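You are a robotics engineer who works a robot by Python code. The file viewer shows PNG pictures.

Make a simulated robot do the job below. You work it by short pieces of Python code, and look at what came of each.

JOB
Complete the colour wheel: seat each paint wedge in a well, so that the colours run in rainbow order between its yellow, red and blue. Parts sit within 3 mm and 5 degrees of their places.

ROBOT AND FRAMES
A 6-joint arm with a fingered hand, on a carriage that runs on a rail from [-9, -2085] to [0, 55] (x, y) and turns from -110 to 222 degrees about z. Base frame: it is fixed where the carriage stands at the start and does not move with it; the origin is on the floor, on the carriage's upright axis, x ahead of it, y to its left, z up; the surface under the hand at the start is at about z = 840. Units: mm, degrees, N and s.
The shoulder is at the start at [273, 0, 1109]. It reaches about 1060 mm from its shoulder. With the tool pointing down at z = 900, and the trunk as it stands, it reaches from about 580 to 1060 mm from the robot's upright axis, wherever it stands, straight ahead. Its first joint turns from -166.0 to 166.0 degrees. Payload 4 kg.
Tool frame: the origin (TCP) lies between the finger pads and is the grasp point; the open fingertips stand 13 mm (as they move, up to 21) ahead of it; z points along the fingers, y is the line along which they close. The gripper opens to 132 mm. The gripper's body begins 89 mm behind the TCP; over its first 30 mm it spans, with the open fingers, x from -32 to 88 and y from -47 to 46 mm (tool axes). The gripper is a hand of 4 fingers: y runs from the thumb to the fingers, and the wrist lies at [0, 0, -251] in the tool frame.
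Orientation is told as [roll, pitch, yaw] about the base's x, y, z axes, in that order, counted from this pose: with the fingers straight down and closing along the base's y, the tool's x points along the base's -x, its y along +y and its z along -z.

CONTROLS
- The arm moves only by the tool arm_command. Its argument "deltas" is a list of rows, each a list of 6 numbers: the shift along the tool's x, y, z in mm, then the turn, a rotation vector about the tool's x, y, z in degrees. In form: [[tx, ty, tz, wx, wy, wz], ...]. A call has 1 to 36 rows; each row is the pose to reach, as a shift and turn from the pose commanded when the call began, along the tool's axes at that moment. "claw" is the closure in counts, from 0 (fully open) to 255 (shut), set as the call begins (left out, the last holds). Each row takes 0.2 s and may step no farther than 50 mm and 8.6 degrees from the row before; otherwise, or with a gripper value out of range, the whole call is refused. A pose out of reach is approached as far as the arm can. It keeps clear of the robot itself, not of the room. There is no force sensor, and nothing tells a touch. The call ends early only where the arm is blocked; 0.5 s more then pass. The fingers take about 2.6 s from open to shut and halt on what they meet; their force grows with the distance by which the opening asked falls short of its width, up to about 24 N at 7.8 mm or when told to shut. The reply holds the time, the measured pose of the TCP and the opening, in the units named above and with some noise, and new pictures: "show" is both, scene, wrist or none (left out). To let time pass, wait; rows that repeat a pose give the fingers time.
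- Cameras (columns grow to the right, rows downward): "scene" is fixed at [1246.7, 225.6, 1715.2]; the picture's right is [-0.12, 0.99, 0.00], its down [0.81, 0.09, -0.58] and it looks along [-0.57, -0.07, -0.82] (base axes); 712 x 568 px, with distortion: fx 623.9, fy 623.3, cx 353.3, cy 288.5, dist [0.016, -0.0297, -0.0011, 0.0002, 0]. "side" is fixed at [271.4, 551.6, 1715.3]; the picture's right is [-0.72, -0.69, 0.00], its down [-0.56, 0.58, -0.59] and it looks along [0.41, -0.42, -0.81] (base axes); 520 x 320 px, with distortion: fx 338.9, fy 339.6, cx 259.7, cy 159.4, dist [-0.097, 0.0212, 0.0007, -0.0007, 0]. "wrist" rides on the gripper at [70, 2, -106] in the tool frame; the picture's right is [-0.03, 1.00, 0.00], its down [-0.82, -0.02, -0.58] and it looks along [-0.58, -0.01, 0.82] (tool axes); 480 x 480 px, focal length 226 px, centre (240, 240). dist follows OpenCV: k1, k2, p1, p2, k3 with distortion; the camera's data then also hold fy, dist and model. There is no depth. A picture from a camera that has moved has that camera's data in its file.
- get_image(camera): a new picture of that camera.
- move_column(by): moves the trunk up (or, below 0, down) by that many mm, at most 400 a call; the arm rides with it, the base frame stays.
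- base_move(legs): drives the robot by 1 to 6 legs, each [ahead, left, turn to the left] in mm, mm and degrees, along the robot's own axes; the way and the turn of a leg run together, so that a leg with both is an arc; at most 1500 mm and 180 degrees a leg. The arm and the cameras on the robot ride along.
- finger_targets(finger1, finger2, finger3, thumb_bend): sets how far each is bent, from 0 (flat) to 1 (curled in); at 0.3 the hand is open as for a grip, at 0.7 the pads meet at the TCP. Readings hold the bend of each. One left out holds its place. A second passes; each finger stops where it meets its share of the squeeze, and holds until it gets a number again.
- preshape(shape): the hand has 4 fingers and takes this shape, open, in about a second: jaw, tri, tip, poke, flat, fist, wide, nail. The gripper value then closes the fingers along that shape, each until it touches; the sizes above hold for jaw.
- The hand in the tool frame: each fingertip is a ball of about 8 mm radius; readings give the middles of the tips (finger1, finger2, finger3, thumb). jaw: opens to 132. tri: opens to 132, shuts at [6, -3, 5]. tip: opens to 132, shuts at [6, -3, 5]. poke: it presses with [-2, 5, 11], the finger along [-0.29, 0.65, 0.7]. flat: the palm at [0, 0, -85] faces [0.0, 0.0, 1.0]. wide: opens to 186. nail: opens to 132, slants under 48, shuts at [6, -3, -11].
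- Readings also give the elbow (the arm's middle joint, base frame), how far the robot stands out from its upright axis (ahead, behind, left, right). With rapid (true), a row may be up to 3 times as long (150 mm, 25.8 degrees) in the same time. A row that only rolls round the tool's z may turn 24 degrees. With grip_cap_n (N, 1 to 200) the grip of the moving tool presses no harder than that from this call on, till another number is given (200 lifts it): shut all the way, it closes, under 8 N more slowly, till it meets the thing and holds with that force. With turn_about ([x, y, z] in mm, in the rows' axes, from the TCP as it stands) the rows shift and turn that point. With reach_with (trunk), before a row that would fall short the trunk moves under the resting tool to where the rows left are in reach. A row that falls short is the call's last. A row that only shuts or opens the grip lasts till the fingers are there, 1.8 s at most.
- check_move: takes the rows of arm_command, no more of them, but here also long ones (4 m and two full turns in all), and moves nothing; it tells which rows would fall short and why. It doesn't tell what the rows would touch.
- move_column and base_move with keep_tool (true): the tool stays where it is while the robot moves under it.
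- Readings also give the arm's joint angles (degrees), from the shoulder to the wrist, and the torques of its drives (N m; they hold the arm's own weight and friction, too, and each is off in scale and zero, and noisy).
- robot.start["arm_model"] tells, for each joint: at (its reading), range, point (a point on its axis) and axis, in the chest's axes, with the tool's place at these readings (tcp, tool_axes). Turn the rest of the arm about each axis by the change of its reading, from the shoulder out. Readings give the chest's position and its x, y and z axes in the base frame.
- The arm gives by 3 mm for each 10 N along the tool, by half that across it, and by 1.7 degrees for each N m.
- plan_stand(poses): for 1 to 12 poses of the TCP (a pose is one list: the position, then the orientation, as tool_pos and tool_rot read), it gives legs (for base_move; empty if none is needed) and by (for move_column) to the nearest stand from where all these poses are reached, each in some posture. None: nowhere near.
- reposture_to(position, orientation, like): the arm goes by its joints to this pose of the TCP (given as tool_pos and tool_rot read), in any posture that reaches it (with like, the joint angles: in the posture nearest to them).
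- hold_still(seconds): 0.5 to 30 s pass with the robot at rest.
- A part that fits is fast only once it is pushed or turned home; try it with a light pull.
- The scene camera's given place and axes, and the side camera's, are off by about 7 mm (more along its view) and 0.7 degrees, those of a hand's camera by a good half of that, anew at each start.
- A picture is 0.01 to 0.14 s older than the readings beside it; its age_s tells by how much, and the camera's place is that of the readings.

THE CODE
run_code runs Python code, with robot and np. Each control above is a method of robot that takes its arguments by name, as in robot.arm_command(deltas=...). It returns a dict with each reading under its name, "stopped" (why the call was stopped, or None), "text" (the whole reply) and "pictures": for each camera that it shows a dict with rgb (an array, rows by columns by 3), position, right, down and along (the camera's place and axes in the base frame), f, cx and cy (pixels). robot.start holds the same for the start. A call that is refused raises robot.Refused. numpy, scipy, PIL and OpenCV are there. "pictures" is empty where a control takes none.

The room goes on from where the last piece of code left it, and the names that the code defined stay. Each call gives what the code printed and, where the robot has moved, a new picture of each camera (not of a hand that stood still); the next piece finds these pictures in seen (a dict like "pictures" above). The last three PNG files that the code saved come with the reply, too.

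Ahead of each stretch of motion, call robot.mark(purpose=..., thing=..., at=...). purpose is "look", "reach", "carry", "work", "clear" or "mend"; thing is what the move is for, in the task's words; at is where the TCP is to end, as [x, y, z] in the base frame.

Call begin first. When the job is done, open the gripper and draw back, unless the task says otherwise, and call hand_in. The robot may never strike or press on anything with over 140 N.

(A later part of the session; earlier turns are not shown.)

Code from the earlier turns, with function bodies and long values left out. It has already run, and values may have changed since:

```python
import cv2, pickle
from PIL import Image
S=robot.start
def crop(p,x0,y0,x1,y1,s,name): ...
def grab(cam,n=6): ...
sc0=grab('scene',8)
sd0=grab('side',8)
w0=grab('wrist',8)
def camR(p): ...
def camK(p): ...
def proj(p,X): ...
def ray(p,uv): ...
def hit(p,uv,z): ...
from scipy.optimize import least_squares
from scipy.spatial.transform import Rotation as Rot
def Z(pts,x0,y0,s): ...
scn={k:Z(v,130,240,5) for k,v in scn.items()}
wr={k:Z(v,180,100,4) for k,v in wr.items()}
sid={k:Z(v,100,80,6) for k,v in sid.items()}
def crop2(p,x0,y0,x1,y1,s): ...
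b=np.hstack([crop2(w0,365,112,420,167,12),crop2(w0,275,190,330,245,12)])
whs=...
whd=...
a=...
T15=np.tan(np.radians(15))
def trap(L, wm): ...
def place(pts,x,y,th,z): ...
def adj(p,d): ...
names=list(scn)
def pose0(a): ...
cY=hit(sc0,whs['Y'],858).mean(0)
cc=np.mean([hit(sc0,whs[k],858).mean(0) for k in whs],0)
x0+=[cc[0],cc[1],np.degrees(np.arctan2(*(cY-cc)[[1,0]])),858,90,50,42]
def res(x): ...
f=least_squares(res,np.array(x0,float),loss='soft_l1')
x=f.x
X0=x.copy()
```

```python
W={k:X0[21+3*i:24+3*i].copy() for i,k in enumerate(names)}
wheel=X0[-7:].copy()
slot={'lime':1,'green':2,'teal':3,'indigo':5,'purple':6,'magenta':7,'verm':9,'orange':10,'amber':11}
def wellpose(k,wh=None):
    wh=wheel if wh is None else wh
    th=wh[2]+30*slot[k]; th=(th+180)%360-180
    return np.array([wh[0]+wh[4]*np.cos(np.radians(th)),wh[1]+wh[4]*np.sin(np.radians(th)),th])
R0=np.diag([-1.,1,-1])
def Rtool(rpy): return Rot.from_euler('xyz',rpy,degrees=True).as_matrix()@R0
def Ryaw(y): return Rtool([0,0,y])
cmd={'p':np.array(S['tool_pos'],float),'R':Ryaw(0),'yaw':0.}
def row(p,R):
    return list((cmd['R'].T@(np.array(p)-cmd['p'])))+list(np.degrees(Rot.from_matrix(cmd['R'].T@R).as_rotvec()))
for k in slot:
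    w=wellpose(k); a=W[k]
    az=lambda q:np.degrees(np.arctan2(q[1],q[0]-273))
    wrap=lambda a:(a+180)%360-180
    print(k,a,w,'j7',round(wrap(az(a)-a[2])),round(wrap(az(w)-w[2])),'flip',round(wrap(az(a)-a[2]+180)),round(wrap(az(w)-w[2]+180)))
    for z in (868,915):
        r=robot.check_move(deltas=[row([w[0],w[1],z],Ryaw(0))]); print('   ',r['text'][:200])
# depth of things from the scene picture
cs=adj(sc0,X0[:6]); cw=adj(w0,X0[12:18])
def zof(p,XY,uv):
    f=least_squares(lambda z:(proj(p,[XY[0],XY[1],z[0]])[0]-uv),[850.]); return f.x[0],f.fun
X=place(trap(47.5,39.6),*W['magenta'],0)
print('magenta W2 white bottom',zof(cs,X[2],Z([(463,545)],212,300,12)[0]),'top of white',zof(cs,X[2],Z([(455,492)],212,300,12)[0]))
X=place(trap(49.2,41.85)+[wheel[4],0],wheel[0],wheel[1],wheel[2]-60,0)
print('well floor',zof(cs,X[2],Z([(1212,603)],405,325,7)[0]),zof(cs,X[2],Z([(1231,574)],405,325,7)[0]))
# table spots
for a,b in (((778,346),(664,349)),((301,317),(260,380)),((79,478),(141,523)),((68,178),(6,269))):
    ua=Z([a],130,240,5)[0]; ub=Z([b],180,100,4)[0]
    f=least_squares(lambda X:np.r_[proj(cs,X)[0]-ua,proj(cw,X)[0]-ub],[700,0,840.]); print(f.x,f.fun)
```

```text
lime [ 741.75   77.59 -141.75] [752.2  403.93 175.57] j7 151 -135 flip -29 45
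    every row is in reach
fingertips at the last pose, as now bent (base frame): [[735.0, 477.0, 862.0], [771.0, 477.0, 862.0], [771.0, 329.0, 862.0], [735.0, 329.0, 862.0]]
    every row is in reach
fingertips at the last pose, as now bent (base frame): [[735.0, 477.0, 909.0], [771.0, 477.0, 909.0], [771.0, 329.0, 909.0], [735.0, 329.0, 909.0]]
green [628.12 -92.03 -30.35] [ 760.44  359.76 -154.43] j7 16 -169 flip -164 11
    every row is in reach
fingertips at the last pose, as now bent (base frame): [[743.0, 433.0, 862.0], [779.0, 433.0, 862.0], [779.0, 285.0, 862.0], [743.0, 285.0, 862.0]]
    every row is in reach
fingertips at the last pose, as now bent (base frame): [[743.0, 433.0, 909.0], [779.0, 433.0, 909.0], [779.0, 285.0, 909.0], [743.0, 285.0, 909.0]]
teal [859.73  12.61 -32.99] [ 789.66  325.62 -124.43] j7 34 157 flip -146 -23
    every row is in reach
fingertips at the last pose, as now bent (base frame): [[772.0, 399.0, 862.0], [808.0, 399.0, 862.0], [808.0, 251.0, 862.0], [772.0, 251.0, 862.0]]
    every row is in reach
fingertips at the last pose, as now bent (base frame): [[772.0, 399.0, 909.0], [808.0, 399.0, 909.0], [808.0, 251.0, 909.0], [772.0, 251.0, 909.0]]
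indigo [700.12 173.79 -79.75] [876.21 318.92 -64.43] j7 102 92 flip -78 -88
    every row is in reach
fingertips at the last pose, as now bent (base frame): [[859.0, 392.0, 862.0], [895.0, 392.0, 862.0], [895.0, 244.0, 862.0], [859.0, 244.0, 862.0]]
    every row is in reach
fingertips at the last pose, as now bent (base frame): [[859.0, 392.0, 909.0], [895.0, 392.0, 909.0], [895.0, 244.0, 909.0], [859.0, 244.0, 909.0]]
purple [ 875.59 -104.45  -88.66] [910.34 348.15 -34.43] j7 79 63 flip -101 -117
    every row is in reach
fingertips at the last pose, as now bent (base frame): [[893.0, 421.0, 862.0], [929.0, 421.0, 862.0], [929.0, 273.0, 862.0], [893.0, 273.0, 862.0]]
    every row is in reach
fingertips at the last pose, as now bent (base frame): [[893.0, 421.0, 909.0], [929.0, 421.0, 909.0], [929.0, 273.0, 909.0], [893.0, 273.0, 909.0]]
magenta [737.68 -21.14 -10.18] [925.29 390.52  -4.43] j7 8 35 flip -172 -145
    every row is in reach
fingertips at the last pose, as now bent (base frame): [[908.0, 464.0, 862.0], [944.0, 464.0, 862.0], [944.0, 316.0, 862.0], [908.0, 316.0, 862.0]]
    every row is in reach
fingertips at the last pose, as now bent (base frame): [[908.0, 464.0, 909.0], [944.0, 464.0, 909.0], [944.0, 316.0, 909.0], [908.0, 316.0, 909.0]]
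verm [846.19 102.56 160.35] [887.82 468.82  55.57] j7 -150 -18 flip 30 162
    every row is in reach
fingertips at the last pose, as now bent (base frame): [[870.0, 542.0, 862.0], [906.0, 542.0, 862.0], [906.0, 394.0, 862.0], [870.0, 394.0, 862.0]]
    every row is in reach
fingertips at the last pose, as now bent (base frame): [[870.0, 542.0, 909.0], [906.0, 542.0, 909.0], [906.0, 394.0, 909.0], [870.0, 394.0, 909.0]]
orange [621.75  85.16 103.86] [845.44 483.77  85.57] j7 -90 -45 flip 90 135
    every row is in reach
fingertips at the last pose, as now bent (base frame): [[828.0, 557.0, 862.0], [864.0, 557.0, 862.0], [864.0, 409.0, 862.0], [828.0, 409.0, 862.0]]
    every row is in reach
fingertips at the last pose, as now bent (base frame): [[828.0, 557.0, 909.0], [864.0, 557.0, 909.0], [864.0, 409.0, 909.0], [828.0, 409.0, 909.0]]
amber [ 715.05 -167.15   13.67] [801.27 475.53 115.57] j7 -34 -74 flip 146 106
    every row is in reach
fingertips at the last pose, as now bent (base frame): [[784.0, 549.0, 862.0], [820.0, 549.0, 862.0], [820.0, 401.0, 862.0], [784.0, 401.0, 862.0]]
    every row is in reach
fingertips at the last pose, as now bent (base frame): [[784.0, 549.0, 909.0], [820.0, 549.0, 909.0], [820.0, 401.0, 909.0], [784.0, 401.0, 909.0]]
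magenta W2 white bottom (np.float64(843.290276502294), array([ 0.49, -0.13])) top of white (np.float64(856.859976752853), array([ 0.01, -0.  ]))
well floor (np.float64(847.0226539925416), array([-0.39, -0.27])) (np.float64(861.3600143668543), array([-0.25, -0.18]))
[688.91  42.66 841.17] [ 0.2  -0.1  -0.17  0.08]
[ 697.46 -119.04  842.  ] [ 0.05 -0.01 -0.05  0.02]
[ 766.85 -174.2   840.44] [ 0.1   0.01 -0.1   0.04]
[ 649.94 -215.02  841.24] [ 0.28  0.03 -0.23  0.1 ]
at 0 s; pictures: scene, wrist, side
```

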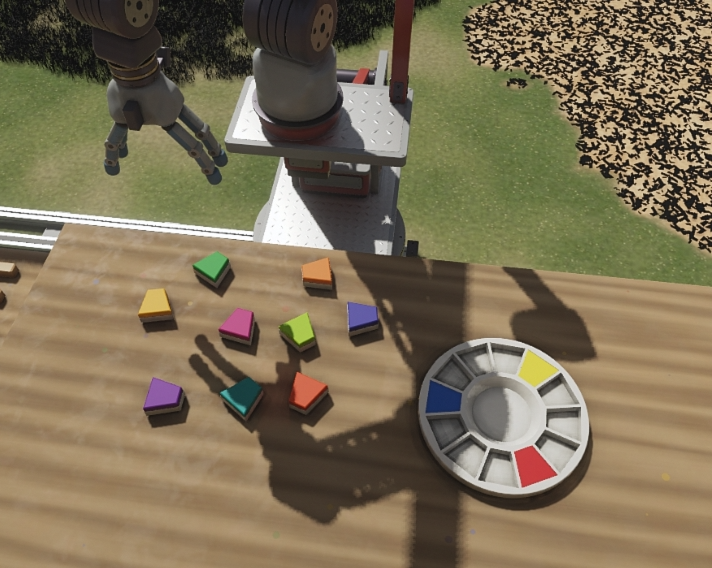

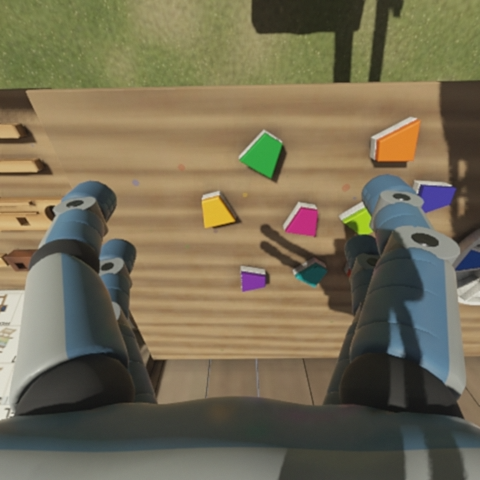

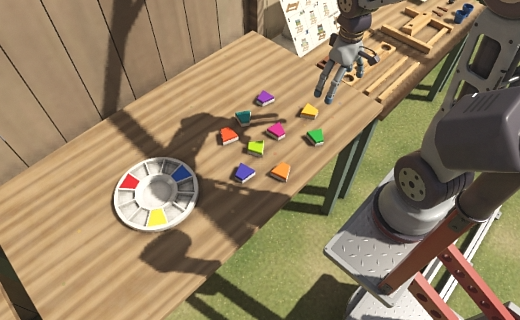

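```python
LOG=[]
def show(r):
    print('t',r['time'],'pos',r['tool_pos'],'rot',r['tool_rot'],'open',r['opening'],'stopped',r['stopped'])
    print('  tips',r['fingertips'],'bend',r['bend'],'q',r['joint angles'])
def resample(path,vmax=42.,wmax=8.0,ease=True,amax=None):
    # path: dense array of x,y,z,yaw ; returns rows in time with a speed ramp
    d=np.diff(path,axis=0)
    cost=np.maximum(np.linalg.norm(d[:,:3],axis=1)/vmax,np.abs(d[:,3])/wmax)
    s=np.r_[0,np.cumsum(cost)]; T=s[-1]
    n=max(1,int(np.ceil(T)))
    while True:
        w=np.minimum(1,np.minimum((np.arange(n)+1)*0.4,(n-np.arange(n))*0.35)) if ease else np.ones(n)
        if w.sum()>=T-1e-9: break
        n+=1
    t=np.cumsum(w)/w.sum()*T
    return np.c_[[np.interp(t,s,path[:,i]) for i in range(4)]].T
def run(poses,claw=None,cap=None,show_='none',verbose=True):
    r=None
    for i in range(0,len(poses),36):
        ch=poses[i:i+36]
        rows=[row(q[:3],Ryaw(q[3])) for q in ch]
        kw={}
        if claw is not None and i==0: kw['claw']=int(claw)
        if cap is not None: kw['grip_cap_n']=cap
        r=robot.arm_command(deltas=[[float(v) for v in x] for x in rows],**kw)
        cmd['p']=np.array(ch[-1][:3],float); cmd['yaw']=float(ch[-1][3]); cmd['R']=Ryaw(cmd['yaw'])
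        LOG.append((cmd['p'].copy(),cmd['yaw'],r))
        if r['stopped']: print('STOPPED',r['text']); break
    if verbose: show(r)
    return r
def here(): return np.r_[cmd['p'],cmd['yaw']]
def bez(P,n=200):
    from math import comb
    P=np.array(P,float); t=np.linspace(0,1,n)[:,None]; m=len(P)-1
    return sum(comb(m,i)*t**i*(1-t)**(m-i)*P[i] for i in range(m+1))
a=W['orange']; tgt=np.array([a[0],a[1],915,a[2]-90])
robot.mark(purpose='reach',thing='orange paint wedge',at=[float(a[0]),float(a[1]),867.])
r=robot.preshape(shape='tri'); show(r); print(r['text'])
h=here()
path=bez([h,[tgt[0],tgt[1],1010,tgt[3]],tgt])
r=run(resample(path),claw=110)
print(r['text'])
```

```text
t 0.9 pos [610.3, -124.3, 1080.2] rot [-0.1, 0.0, 0.0] open 132.1 stopped None
  tips [[18.9, 73.8, 5.2], [-18.1, 73.7, 4.7], [-17.1, -74.1, 5.6], [17.6, -73.5, 4.7]] bend [0.3, 0.3, 0.3, 0.3] q [20.3, 0.2, 0.0, 128.3, 0.0, 51.5, -110.3]
time: 0.9
tool_pos: [610.3, -124.3, 1080.2]
tool_rot: [-0.1, 0.0, 0.0]
opening: 132.1
shape: tri
bend: [0.3, 0.3, 0.3, 0.3]
fingertips: [[18.9, 73.8, 5.2], [-18.1, 73.7, 4.7], [-17.1, -74.1, 5.6], [17.6, -73.5, 4.7]]
joint angles: [20.3, 0.2, 0.0, 128.3, 0.0, 51.5, -110.3]
joint torques: [0.58, -10.24, 0.28, -8.65, 0.13, -0.06, 0.08]
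elbow: [313.7, -13.2, 1532.4]
trunk travel left (down, up): [-425.0, 203.0]
robot x, y, heading: [0.2, 1.8, -0.2]
stands out: [670.0, 300.0, 285.0, 2316.0]
chest position: [272.9, 1.1, 1108.8]
chest axes: [[1.0, 0.0, 0.0], [0.0, 1.0, 0.0], [0.0, 0.0, 1.0]]
t 3.1 pos [622.6, 84.1, 913.2] rot [-0.1, 0.0, 13.8] open 76.2 stopped None
  tips [[18.4, 45.1, 5.8], [-18.5, 44.8, 5.9], [-17.7, -45.3, 5.0], [18.4, -46.5, 4.9]] bend [0.47, 0.47, 0.47, 0.47] q [-13.5, 19.3, 0.0, 138.1, -0.3, 22.6, -90.0]
time: 3.1
tool_pos: [622.6, 84.1, 913.2]
tool_rot: [-0.1, 0.0, 13.8]
opening: 76.2
shape: tri
bend: [0.47, 0.47, 0.47, 0.47]
fingertips: [[18.4, 45.1, 5.8], [-18.5, 44.8, 5.9], [-17.7, -45.3, 5.0], [18.4, -46.5, 4.9]]
joint angles: [-13.5, 19.3, 0.0, 138.1, -0.3, 22.6, -90.0]
joint torques: [0.84, -15.85, 0.6, -5.28, 0.17, -0.11, 0.0]
elbow: [446.4, 43.9, 1494.7]
joints allow a turn about the tool's z of: [260.0, -80.0]
trunk travel left (down, up): [-425.0, 203.0]
robot x, y, heading: [0.2, 1.8, -0.2]
stands out: [679.0, 300.0, 285.0, 2316.0]
chest position: [272.9, 1.1, 1108.8]
chest axes: [[1.0, 0.0, 0.0], [0.0, 1.0, 0.0], [0.0, 0.0, 1.0]]
at 3 s; pictures: scene, wrist, side
```

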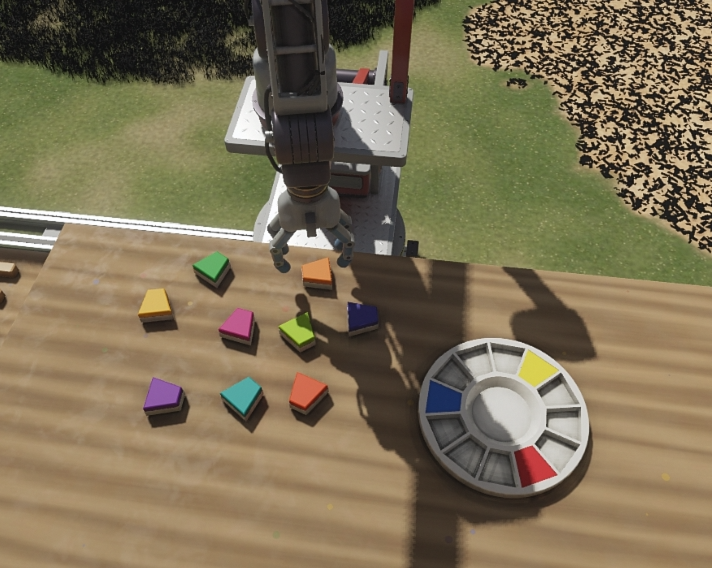

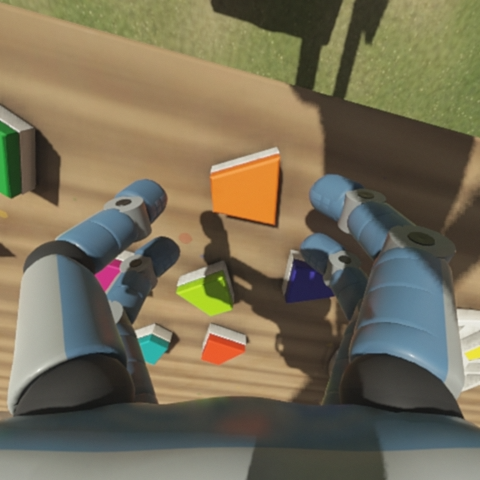

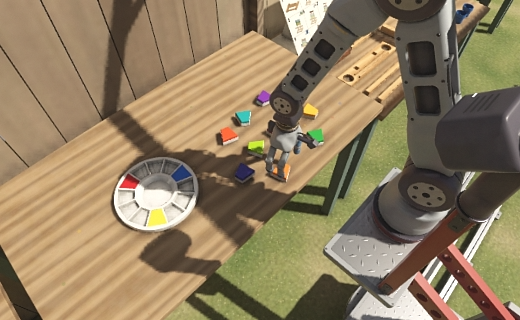

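```python
w1=grab('wrist',6); sc1=grab('scene',6); r1=r
r=robot.finger_targets(finger1=0.49,finger2=0.0,finger3=0.0,thumb_bend=0.49); show(r)
w2=grab('wrist',6)
crop(w2,0,0,480,480,2.5,'a.png')
crop(w2,190,130,310,250,10,'b.png')
```

```text
t 4.4 pos [622.9, 83.9, 913.7] rot [-0.1, -0.1, 13.8] open 70.5 stopped None
  tips [[17.6, 43.3, 5.8], [-18.2, 85.7, -3.5], [-18.1, -85.4, -3.7], [17.9, -43.0, 4.6]] bend [0.49, 0.19, 0.19, 0.42] q [-13.4, 19.2, 0.0, 138.1, -0.2, 22.6, -90.1]
at 4 s; pictures: scene, wrist, side, a.png, b.png
```

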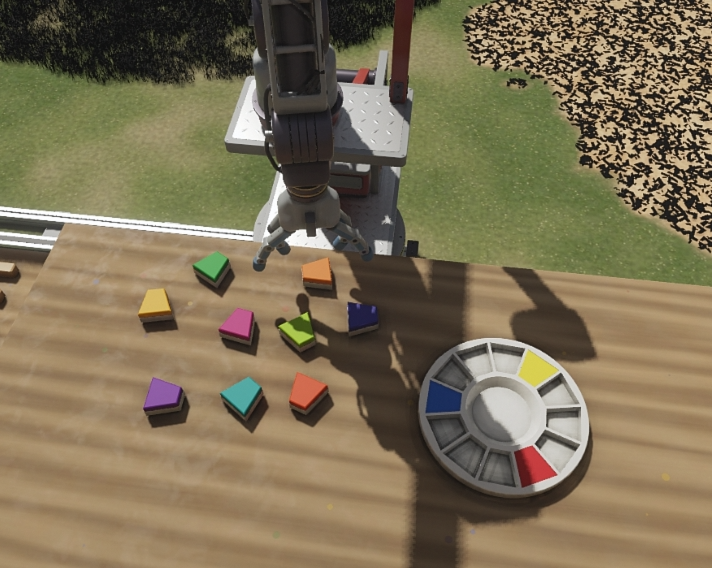

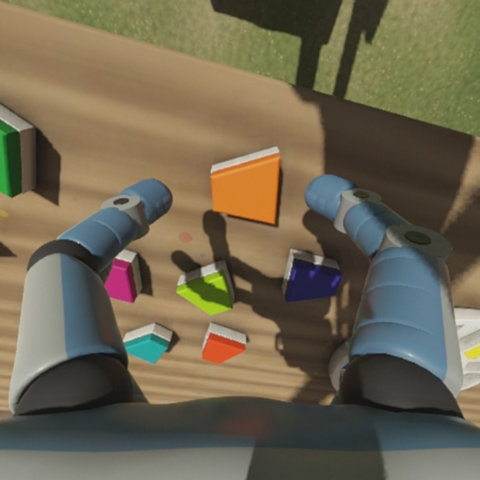

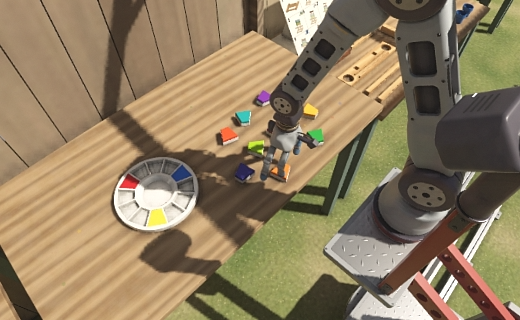

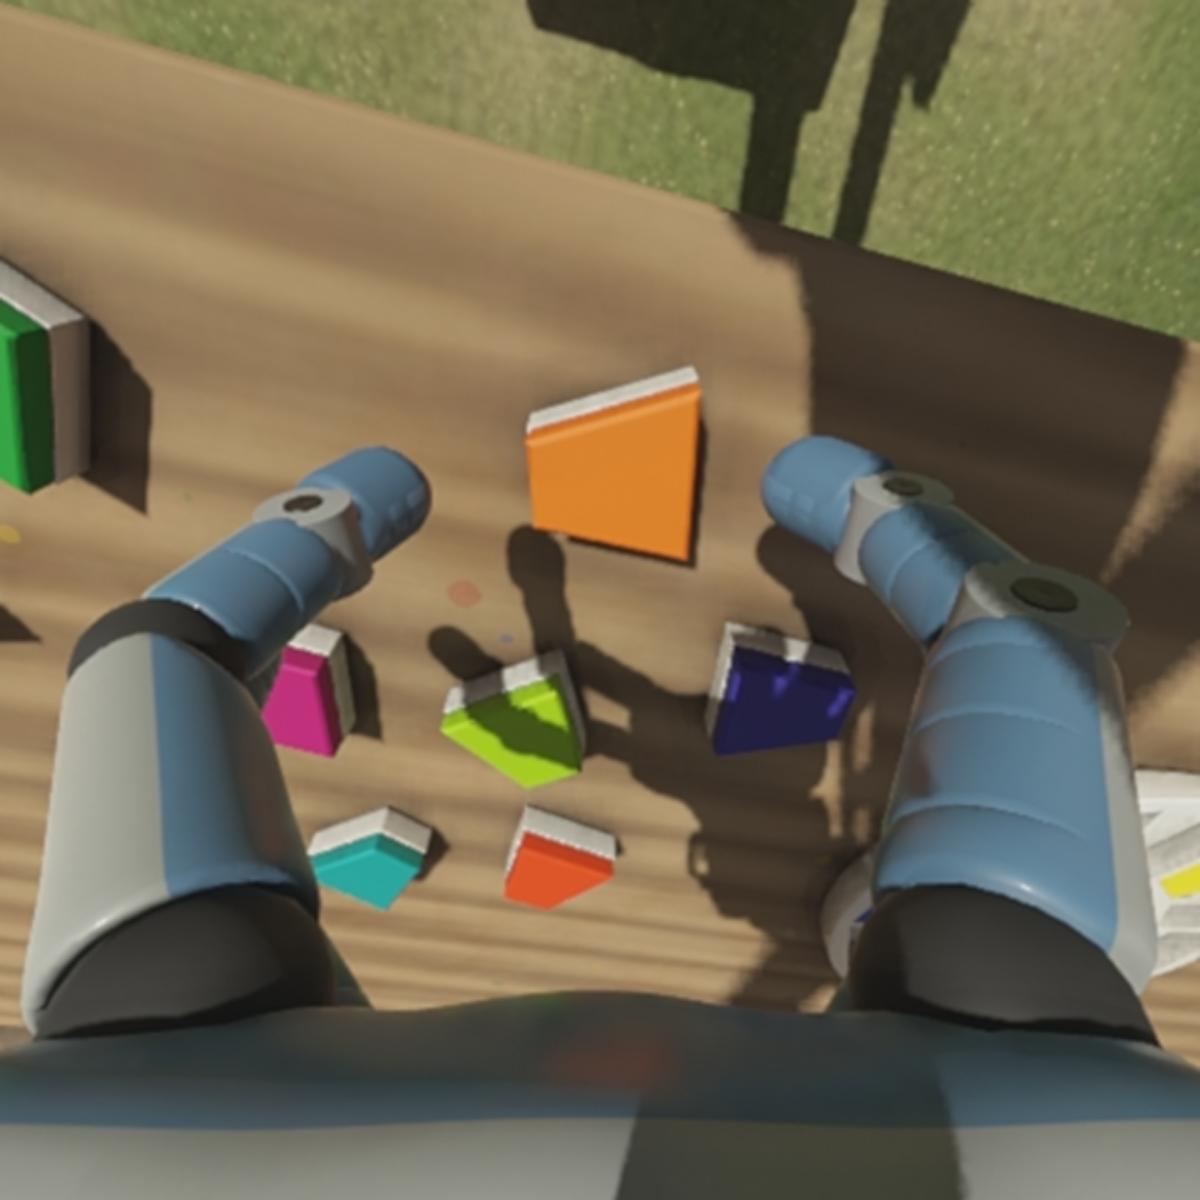

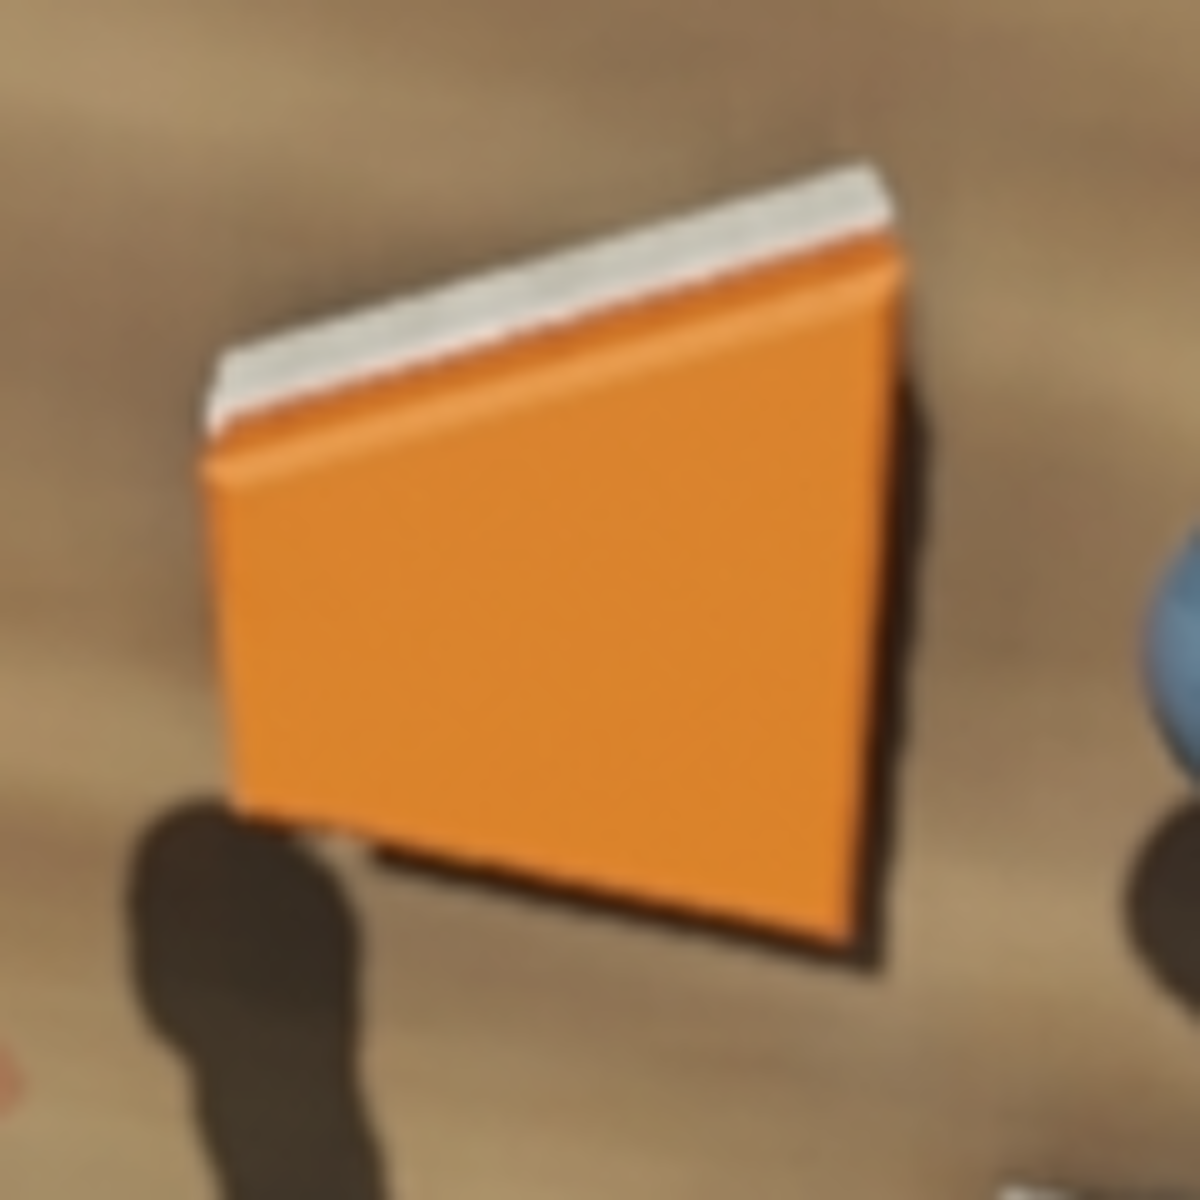

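```python
print(robot.check_move(deltas=[[0,0,0,0,0,0]])['text'])
from scipy.spatial import ConvexHull
from scipy.ndimage import map_coordinates
C15=np.cos(np.radians(15))
def inset(L,wm,b): return trap(L-2*b,wm-2*b/C15)
def capverts(g):  # g: L,wm,bevel,capheight ; top at z=0
    L,wm,b,hc=g[:4]
    return np.vstack([np.c_[inset(L,wm,b),np.zeros(4)],np.c_[trap(L,wm),np.full(4,-b)],np.c_[trap(L,wm),np.full(4,-hc)]])
def Tw(x,y,th,z,rx=0,ry=0):
    return Rot.from_euler('ZYX',[th,ry,rx],degrees=True).as_matrix(),np.array([x,y,z],float)
def samp(im,uv):
    return np.stack([map_coordinates(im[...,c],[uv[...,1]-.5,uv[...,0]-.5],order=1,mode='nearest') for c in range(3)],-1)
def chroma(c):
    c=np.asarray(c,float); d=c-c.mean(-1,keepdims=True); return d/(c.mean(-1,keepdims=True)+8)
COL={k:samp(sc1['rgb'].astype(float),scn[k].mean(0)[None])[0] for k in names}
COL['indigo']=samp(sc0['rgb'].astype(float),scn['indigo'].mean(0)[None])[0]
COL['orange']=samp(sc0['rgb'].astype(float),scn['orange'].mean(0)[None])[0]
for k in whs: COL[k]=samp(sc0['rgb'].astype(float),whs[k].mean(0)[None])[0]
def ishue(c,k):
    a=chroma(c); b=chroma(COL[k]); na=np.linalg.norm(a,axis=-1)
    return ((a@b)/(na*np.linalg.norm(b)+1e-9)>0.93)&(na>0.62*np.linalg.norm(b))
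def edge_at(im,p,n,rng,k=None,ming=6):
    s=np.arange(-rng-2.5,rng+2.51,.25)
    uv=p+s[:,None]*n; t=np.array([-n[1],n[0]])
    if uv.min()<1 or uv[:,0].max()>im.shape[1]-1 or uv[:,1].max()>im.shape[0]-1: return None
    pr=(samp(im,uv)+samp(im,uv+.7*t)+samp(im,uv-.7*t))/3
    ii=np.arange(10,len(s)-10)
    if k is not None:
        ok=ishue(pr[ii-8],k)&~ishue(pr[ii+8],k)
        if not ok.any(): return None
        ch=chroma(pr); g=np.linalg.norm(ch[ii+3]-ch[ii-3],axis=1)*ok
        i=ii[np.argmax(g)]
        jj=np.arange(max(i-3,3),min(i+4,len(s)-3)); g=np.linalg.norm(pr[jj+2]-pr[jj-2],axis=1); i=jj[np.argmax(g)]
    else:
        g=np.linalg.norm(pr[ii+2]-pr[ii-2],axis=1)
        j=np.argmax(g)
        if j==0 or j==len(ii)-1 or g[j]<ming: return None
        i=ii[j]
    i=min(max(i,6),len(s)-7)
    a,b=pr[i-6],pr[i+6]; d=b-a
    if d@d<100: return None
    f=(pr[i-6:i+7]-a)@d/(d@d)
    c=np.where((f[:-1]<.5)&(f[1:]>=.5))[0]
    if len(c)==0: return None
    c=c[np.argmin(abs(c-5.5))]
    return p+n*(s[i-6+c]+.25*(.5-f[c])/(f[c+1]-f[c]))
def hull_obs(cam,im,V,T,k,rng,step=2.5):
    uv=proj(cam,V@T[0].T+T[1]); h=ConvexHull(uv).vertices; c=uv.mean(0); out=[]
    for a,b in zip(h,np.roll(h,-1)):
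        d=uv[b]-uv[a]; l=np.linalg.norm(d)
        if l<6: continue
        n=np.array([d[1],-d[0]])/l
        if n@(uv[a]-c)<0: n=-n
        for t in np.arange(2.2,l-2,step):
            e=edge_at(im,uv[a]+d*t/l,n,rng,k)
            if e is not None: out.append((a,b,*e))
    return np.array(out).reshape(-1,4)
def line_res(uv,o):
    a=uv[o[:,0].astype(int)]; d=uv[o[:,1].astype(int)]-a; e=o[:,2:4]-a
    return (d[:,0]*e[:,1]-d[:,1]*e[:,0])/np.linalg.norm(d,axis=1)
def draw(cam,lines,box,s,pts=None):
    x0,y0,x1,y1=box; c=np.ascontiguousarray(crop2(cam,x0,y0,x1,y1,s))
    for L in lines:
        uv=((proj(cam,L)-[x0,y0])*s-.5)
        cv2.polylines(c,[np.round(uv*16).astype(np.int32)],True,(0,255,255),1,cv2.LINE_AA,4)
    if pts is not None:
        for q in (pts-[x0,y0])*s: cv2.circle(c,(int(q[0]),int(q[1])),2,(255,0,0),-1)
    return c
# joint fit
views=[('scene',sc0,names),('scene',sc1,names),('side',sd0,names),('wrist',w0,['green','orange','amber','magenta','purple','indigo']),('wrist',w2,['orange','lime','verm','teal','indigo'])]
ci={'scene':0,'side':6,'wrist':12}
x=np.r_[X0[:18],867,47.5,39.5,1.5,10.5,np.concatenate([W[k] for k in names]),np.zeros(12)]
def vcam(x,j):
    n,p,_=views[j]; d=x[ci[n]:ci[n]+6].copy()
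    if n=='wrist': d=d+x[50+6*(j-3):56+6*(j-3)]
    return adj(p,d)
def wT(x,k): i=names.index(k); return Tw(*x[23+3*i:26+3*i],x[18])
for rng in (6,3,2,1.5):
    obs=[]
    for j,(n,p,ks) in enumerate(views):
        im=p['rgb'].astype(float)
        for k in ks:
            o=hull_obs(vcam(x,j),im,capverts(x[19:23]),wT(x,k),k,rng if n=='wrist' else min(rng,2))
            if len(o): obs.append((j,k,o))
    def res(x):
        V=capverts(x[19:23]); cs_=[vcam(x,j) for j in range(len(views))]; r=[]
        for j,k,o in obs:
            T=wT(x,k); r.append(line_res(proj(cs_[j],V@T[0].T+T[1]),o)/.4)
        r+=[x[0:6]/[4,4,7,.4,.4,.4],x[6:12]/[4,4,7,.4,.4,.4],x[12:18]/[2.5,2.5,4,.3,.3,.3],x[50:62]/([.4]*3+[.08]*3)[:6]*1 if False else x[50:62]/np.array(([.4]*3+[.08]*3)*2),[(x[21]-1.5)/.3]]
        return np.concatenate(r)
    f=least_squares(res,x,loss='soft_l1'); x=f.x
    print(rng,len(f.fun),np.sqrt(np.mean(f.fun**2)),x[18:23])
print(x[:18].reshape(3,6)); print(x[50:].reshape(2,6))
for i,k in enumerate(names):print(k,x[23+3*i:26+3*i])
print(np.sqrt(np.diag(np.linalg.inv(f.jac.T@f.jac)))[:26])
X1=x.copy()
def rings(k,x): T=wT(x,k); V=capverts(x[19:23])@T[0].T+T[1]; return [V[:4],V[8:]]
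Image.fromarray(draw(vcam(x,4),sum([rings(k,x) for k in names],[]),(110,130,360,380),5,np.vstack([o[:,2:] for j,k,o in obs if j==4]))).save('a.png')
Image.fromarray(draw(vcam(x,0),sum([rings(k,x) for k in names],[]),(130,240,400,430),5,np.vstack([o[:,2:] for j,k,o in obs if j==0]))).save('b.png')
```

```text
every row is in reach
fingertips at the last pose, as now bent (base frame): [[595.0, 122.0, 908.0], [619.0, 172.0, 917.0], [660.0, 5.0, 917.0], [615.0, 38.0, 909.0]]
6 1262 2.187774400907797 [867.89  47.62  39.97   0.82   9.58]
3 1274 2.1973949429528257 [869.47  47.52  39.85   0.96   9.68]
2 1273 2.098415733325002 [869.    47.63  39.99   0.97   9.55]
1.5 1269 2.0574934668053646 [869.01  47.46  39.84   0.8    9.6 ]
[[ 0.71 -2.59  0.15 -0.12  0.26  0.3 ]
 [-0.22  0.34 -0.22  0.25 -0.24 -0.04]
 [-2.63 -0.88 -0.09  0.66 -0.48  0.02]]
[[ 0.13 -0.04 -0.27 -0.02  0.07 -0.04]
 [-0.19  0.02  0.27  0.04 -0.17  0.04]]
green [628.   -92.55 -29.77]
orange [620.75  84.94 103.72]
amber [ 715.15 -167.45   14.06]
magenta [737.37 -21.21 -11.19]
lime [ 740.06   77.62 -141.94]
indigo [699.38 173.82 -80.27]
purple [ 875.1  -103.92  -88.18]
teal [857.89  13.99 -34.24]
verm [845.53 103.45 160.87]
[3.28 3.52 3.76 0.13 0.14 0.15 3.28 3.1  3.69 0.16 0.19 0.17 2.43 2.16 2.99 0.11 0.16 0.14 3.2  0.21 0.19 0.55 0.42 2.41 2.46 0.38]
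at 4 s; pictures: scene, wrist, side, a.png, b.png
```

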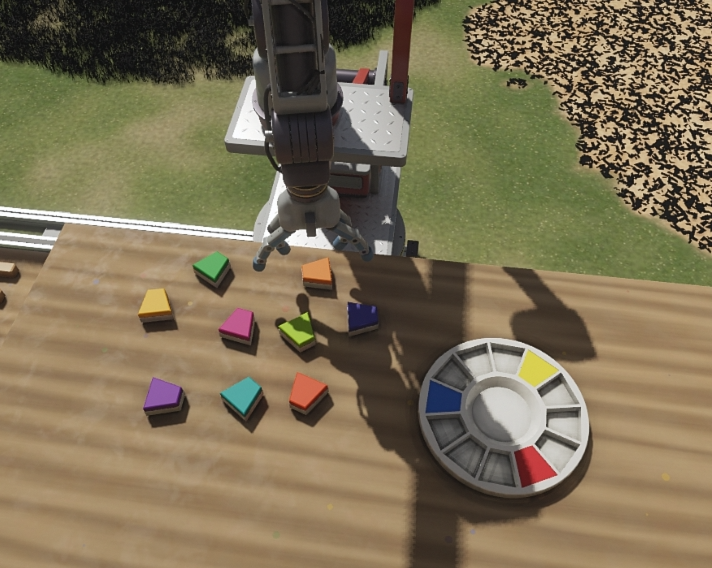

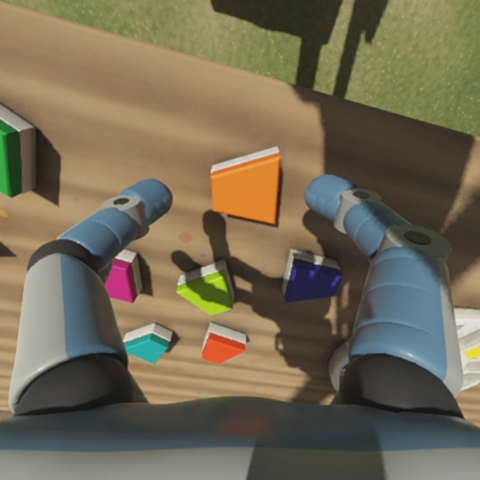

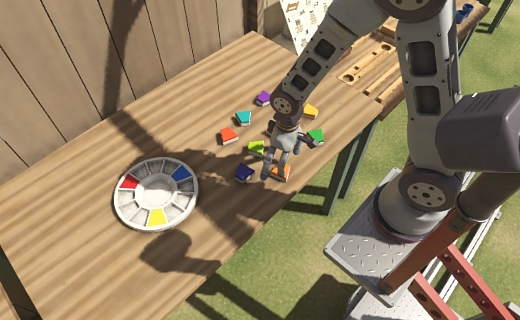

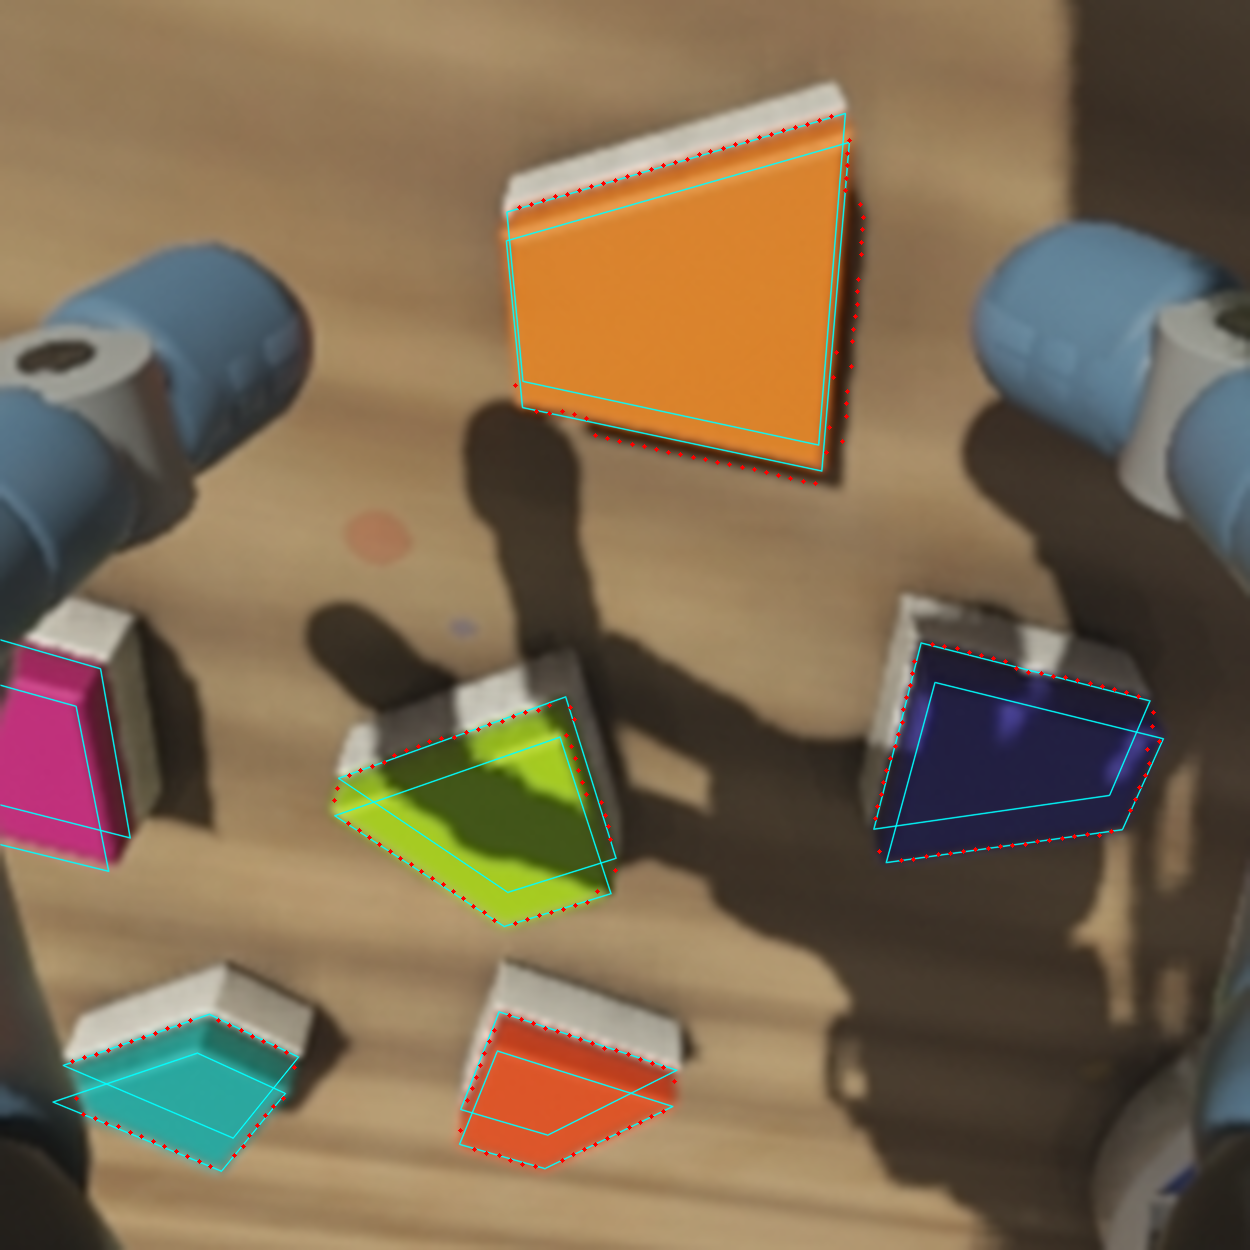

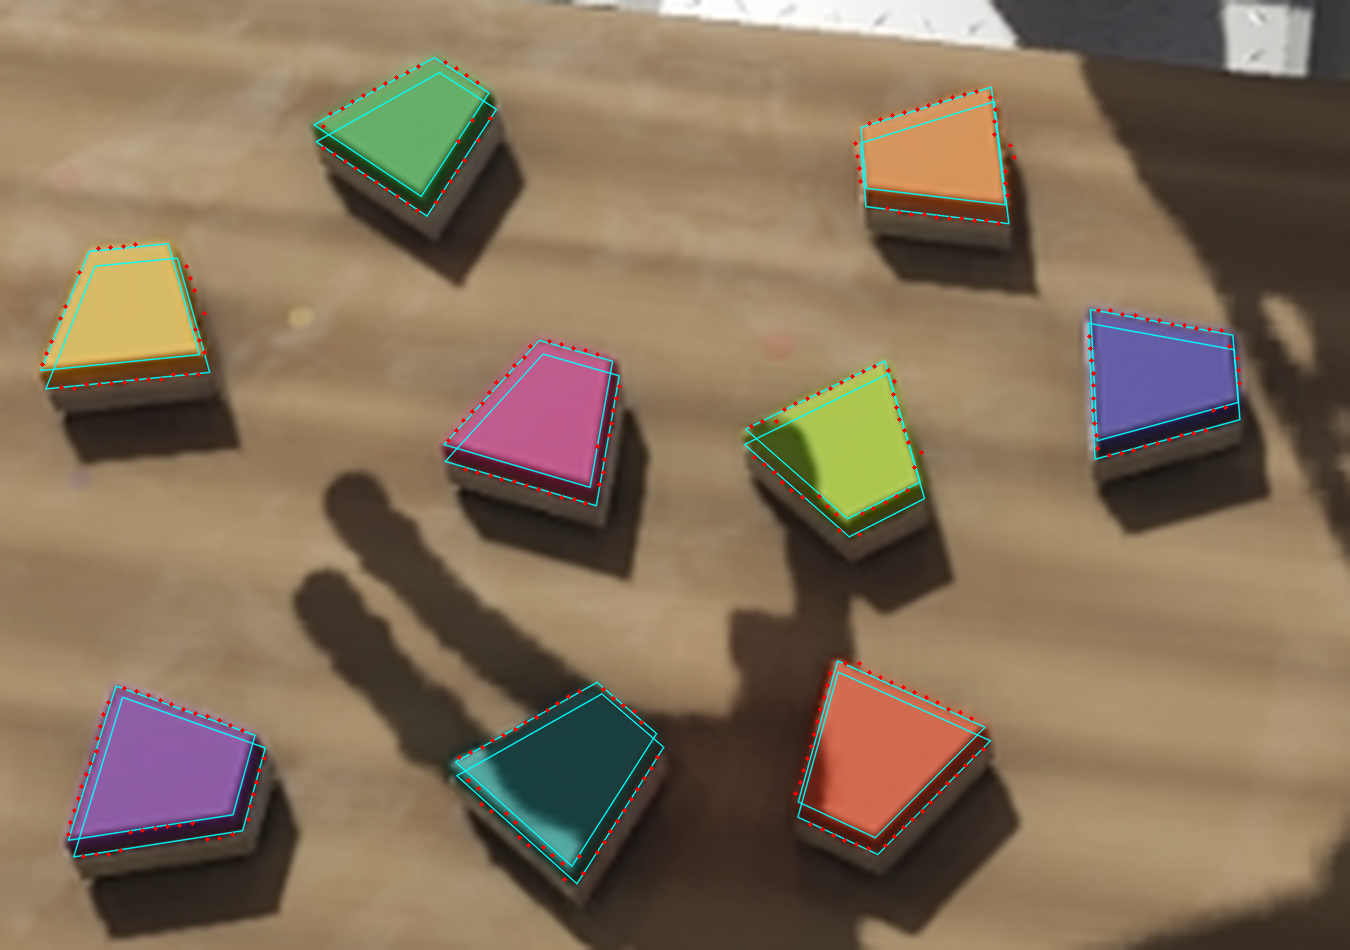

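```python
def chroma(c,eps=50):
    c=np.asarray(c,float); d=c-c.mean(-1,keepdims=True); return d/(c.mean(-1,keepdims=True)+eps)
def ishue(c,k):
    a=chroma(c,15); b=chroma(COL[k],15); na=np.linalg.norm(a,axis=-1)
    return ((a@b)/(na*np.linalg.norm(b)+1e-9)>0.92)&(na>0.6*np.linalg.norm(b))
LUM=np.array([.299,.587,.114])
def edge_at(im,p,n,rng,k=None,ming=6):
    s=np.arange(-rng-3,rng+3.01,.25)
    uv=p+s[:,None]*n; t=np.array([-n[1],n[0]])
    if uv.min()<1 or uv[:,0].max()>im.shape[1]-1 or uv[:,1].max()>im.shape[0]-1: return None
    pr=(samp(im,uv)+samp(im,uv+.7*t)+samp(im,uv-.7*t))/3
    ii=np.arange(12,len(s)-12); lum=pr@LUM
    if k is not None:
        b=chroma(COL[k]); b=b/np.linalg.norm(b)
        ch=chroma(pr,70)@b; g=(ch[ii-4]-ch[ii+4])*ishue(pr[ii-8],k)
        j=np.argmax(g)
        if g[j]<0.06 or j in(0,len(ii)-1): return None
        i=ii[j]
        jj=np.arange(i-4,i+5); gl=abs(lum[jj+2]-lum[jj-2]); j=np.argmax(gl)
        if gl[j]>14 and 0<j<8: sig=lum; i=jj[j]
        else: sig=ch
    else:
        g=abs(lum[ii+2]-lum[ii-2]); j=np.argmax(g)
        if j in(0,len(ii)-1) or g[j]<ming: return None
        i=ii[j]; sig=lum
    w=5
    f=(sig[i-w:i+w+1]-sig[i-w])/(sig[i+w]-sig[i-w]+1e-9)
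    c=np.where((f[:-1]<.5)&(f[1:]>=.5))[0]
    if len(c)==0: return None
    c=c[np.argmin(abs(c-w+.5))]
    return p+n*(s[i-w+c]+.25*(.5-f[c])/(f[c+1]-f[c]))
views=[('scene',sc0,[k for k in names if k!='teal']),('scene',sc1,names),('side',sd0,names),('wrist',w0,['green','orange','amber','magenta','purple','indigo','teal']),('wrist',w2,['orange','lime','verm','teal','indigo','magenta','green'])]
x=X1.copy()
for rng in (5,3,2,2):
    obs=[]
    for j,(n,p,ks) in enumerate(views):
        im=p['rgb'].astype(float)
        for k in ks:
            o=hull_obs(vcam(x,j),im,capverts(x[19:23]),wT(x,k),k,rng if n=='wrist' else min(rng,2))
            if len(o): obs.append((j,k,o))
    f=least_squares(res,x,loss='cauchy'); x=f.x
    print(rng,len(f.fun),np.median(abs(f.fun)),x[18:23])
print(x[:18].reshape(3,6)); print(x[50:].reshape(2,6))
for i,k in enumerate(names):print(k,x[23+3*i:26+3*i])
print(np.sqrt(np.diag(np.linalg.inv(f.jac.T@f.jac)))[:26])
X1=x.copy()
Image.fromarray(draw(vcam(x,4),sum([rings(k,x) for k in names],[]),(0,90,360,380),4,np.vstack([o[:,2:] for j,k,o in obs if j==4]))).save('a.png')
Image.fromarray(draw(vcam(x,1),sum([rings(k,x) for k in names],[]),(130,240,400,430),5,np.vstack([o[:,2:] for j,k,o in obs if j==1]))).save('b.png')
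Image.fromarray(draw(vcam(x,3),sum([rings(k,x) for k in names],[]),(180,100,480,310),5,np.vstack([o[:,2:] for j,k,o in obs if j==3]))).save('c.png')
```

```text
5 1384 0.5807269012038567 [868.54  47.55  40.48   1.46   9.57]
3 1397 0.5933768968050726 [868.94  47.5   40.33   1.43   9.67]
2 1394 0.5938548744622568 [868.74  47.6   40.5    1.52   9.65]
2 1396 0.5821628221420843 [868.81  47.52  40.27   1.46   9.71]
[[ 0.2   0.76 -0.67 -0.27  0.26  0.22]
 [ 2.5   2.2  -0.09  0.16 -0.16 -0.28]
 [-0.55  0.3  -0.97  0.32  0.1   0.03]]
[[ 0.05 -0.01 -2.3   0.08  0.06 -0.03]
 [-0.07  0.02  0.06 -0.03 -0.04  0.03]]
green [626.59 -92.73 -30.27]
orange [620.47  85.07 103.48]
amber [ 714.09 -168.4    13.16]
magenta [736.6  -21.86 -10.89]
lime [ 740.47   76.97 -142.23]
indigo [699.21 173.51 -80.1 ]
purple [ 875.21 -105.76  -88.25]
teal [858.44  11.83 -34.13]
verm [845.41 102.12 161.41]
[3.09 3.34 4.33 0.14 0.14 0.17 4.66 3.93 4.33 0.19 0.23 0.2  2.07 2.15 3.11 0.12 0.16 0.16 3.26 0.23 0.22 0.27 0.26 2.39 2.1  0.35]
at 4 s; pictures: a.png, b.png, c.png
```

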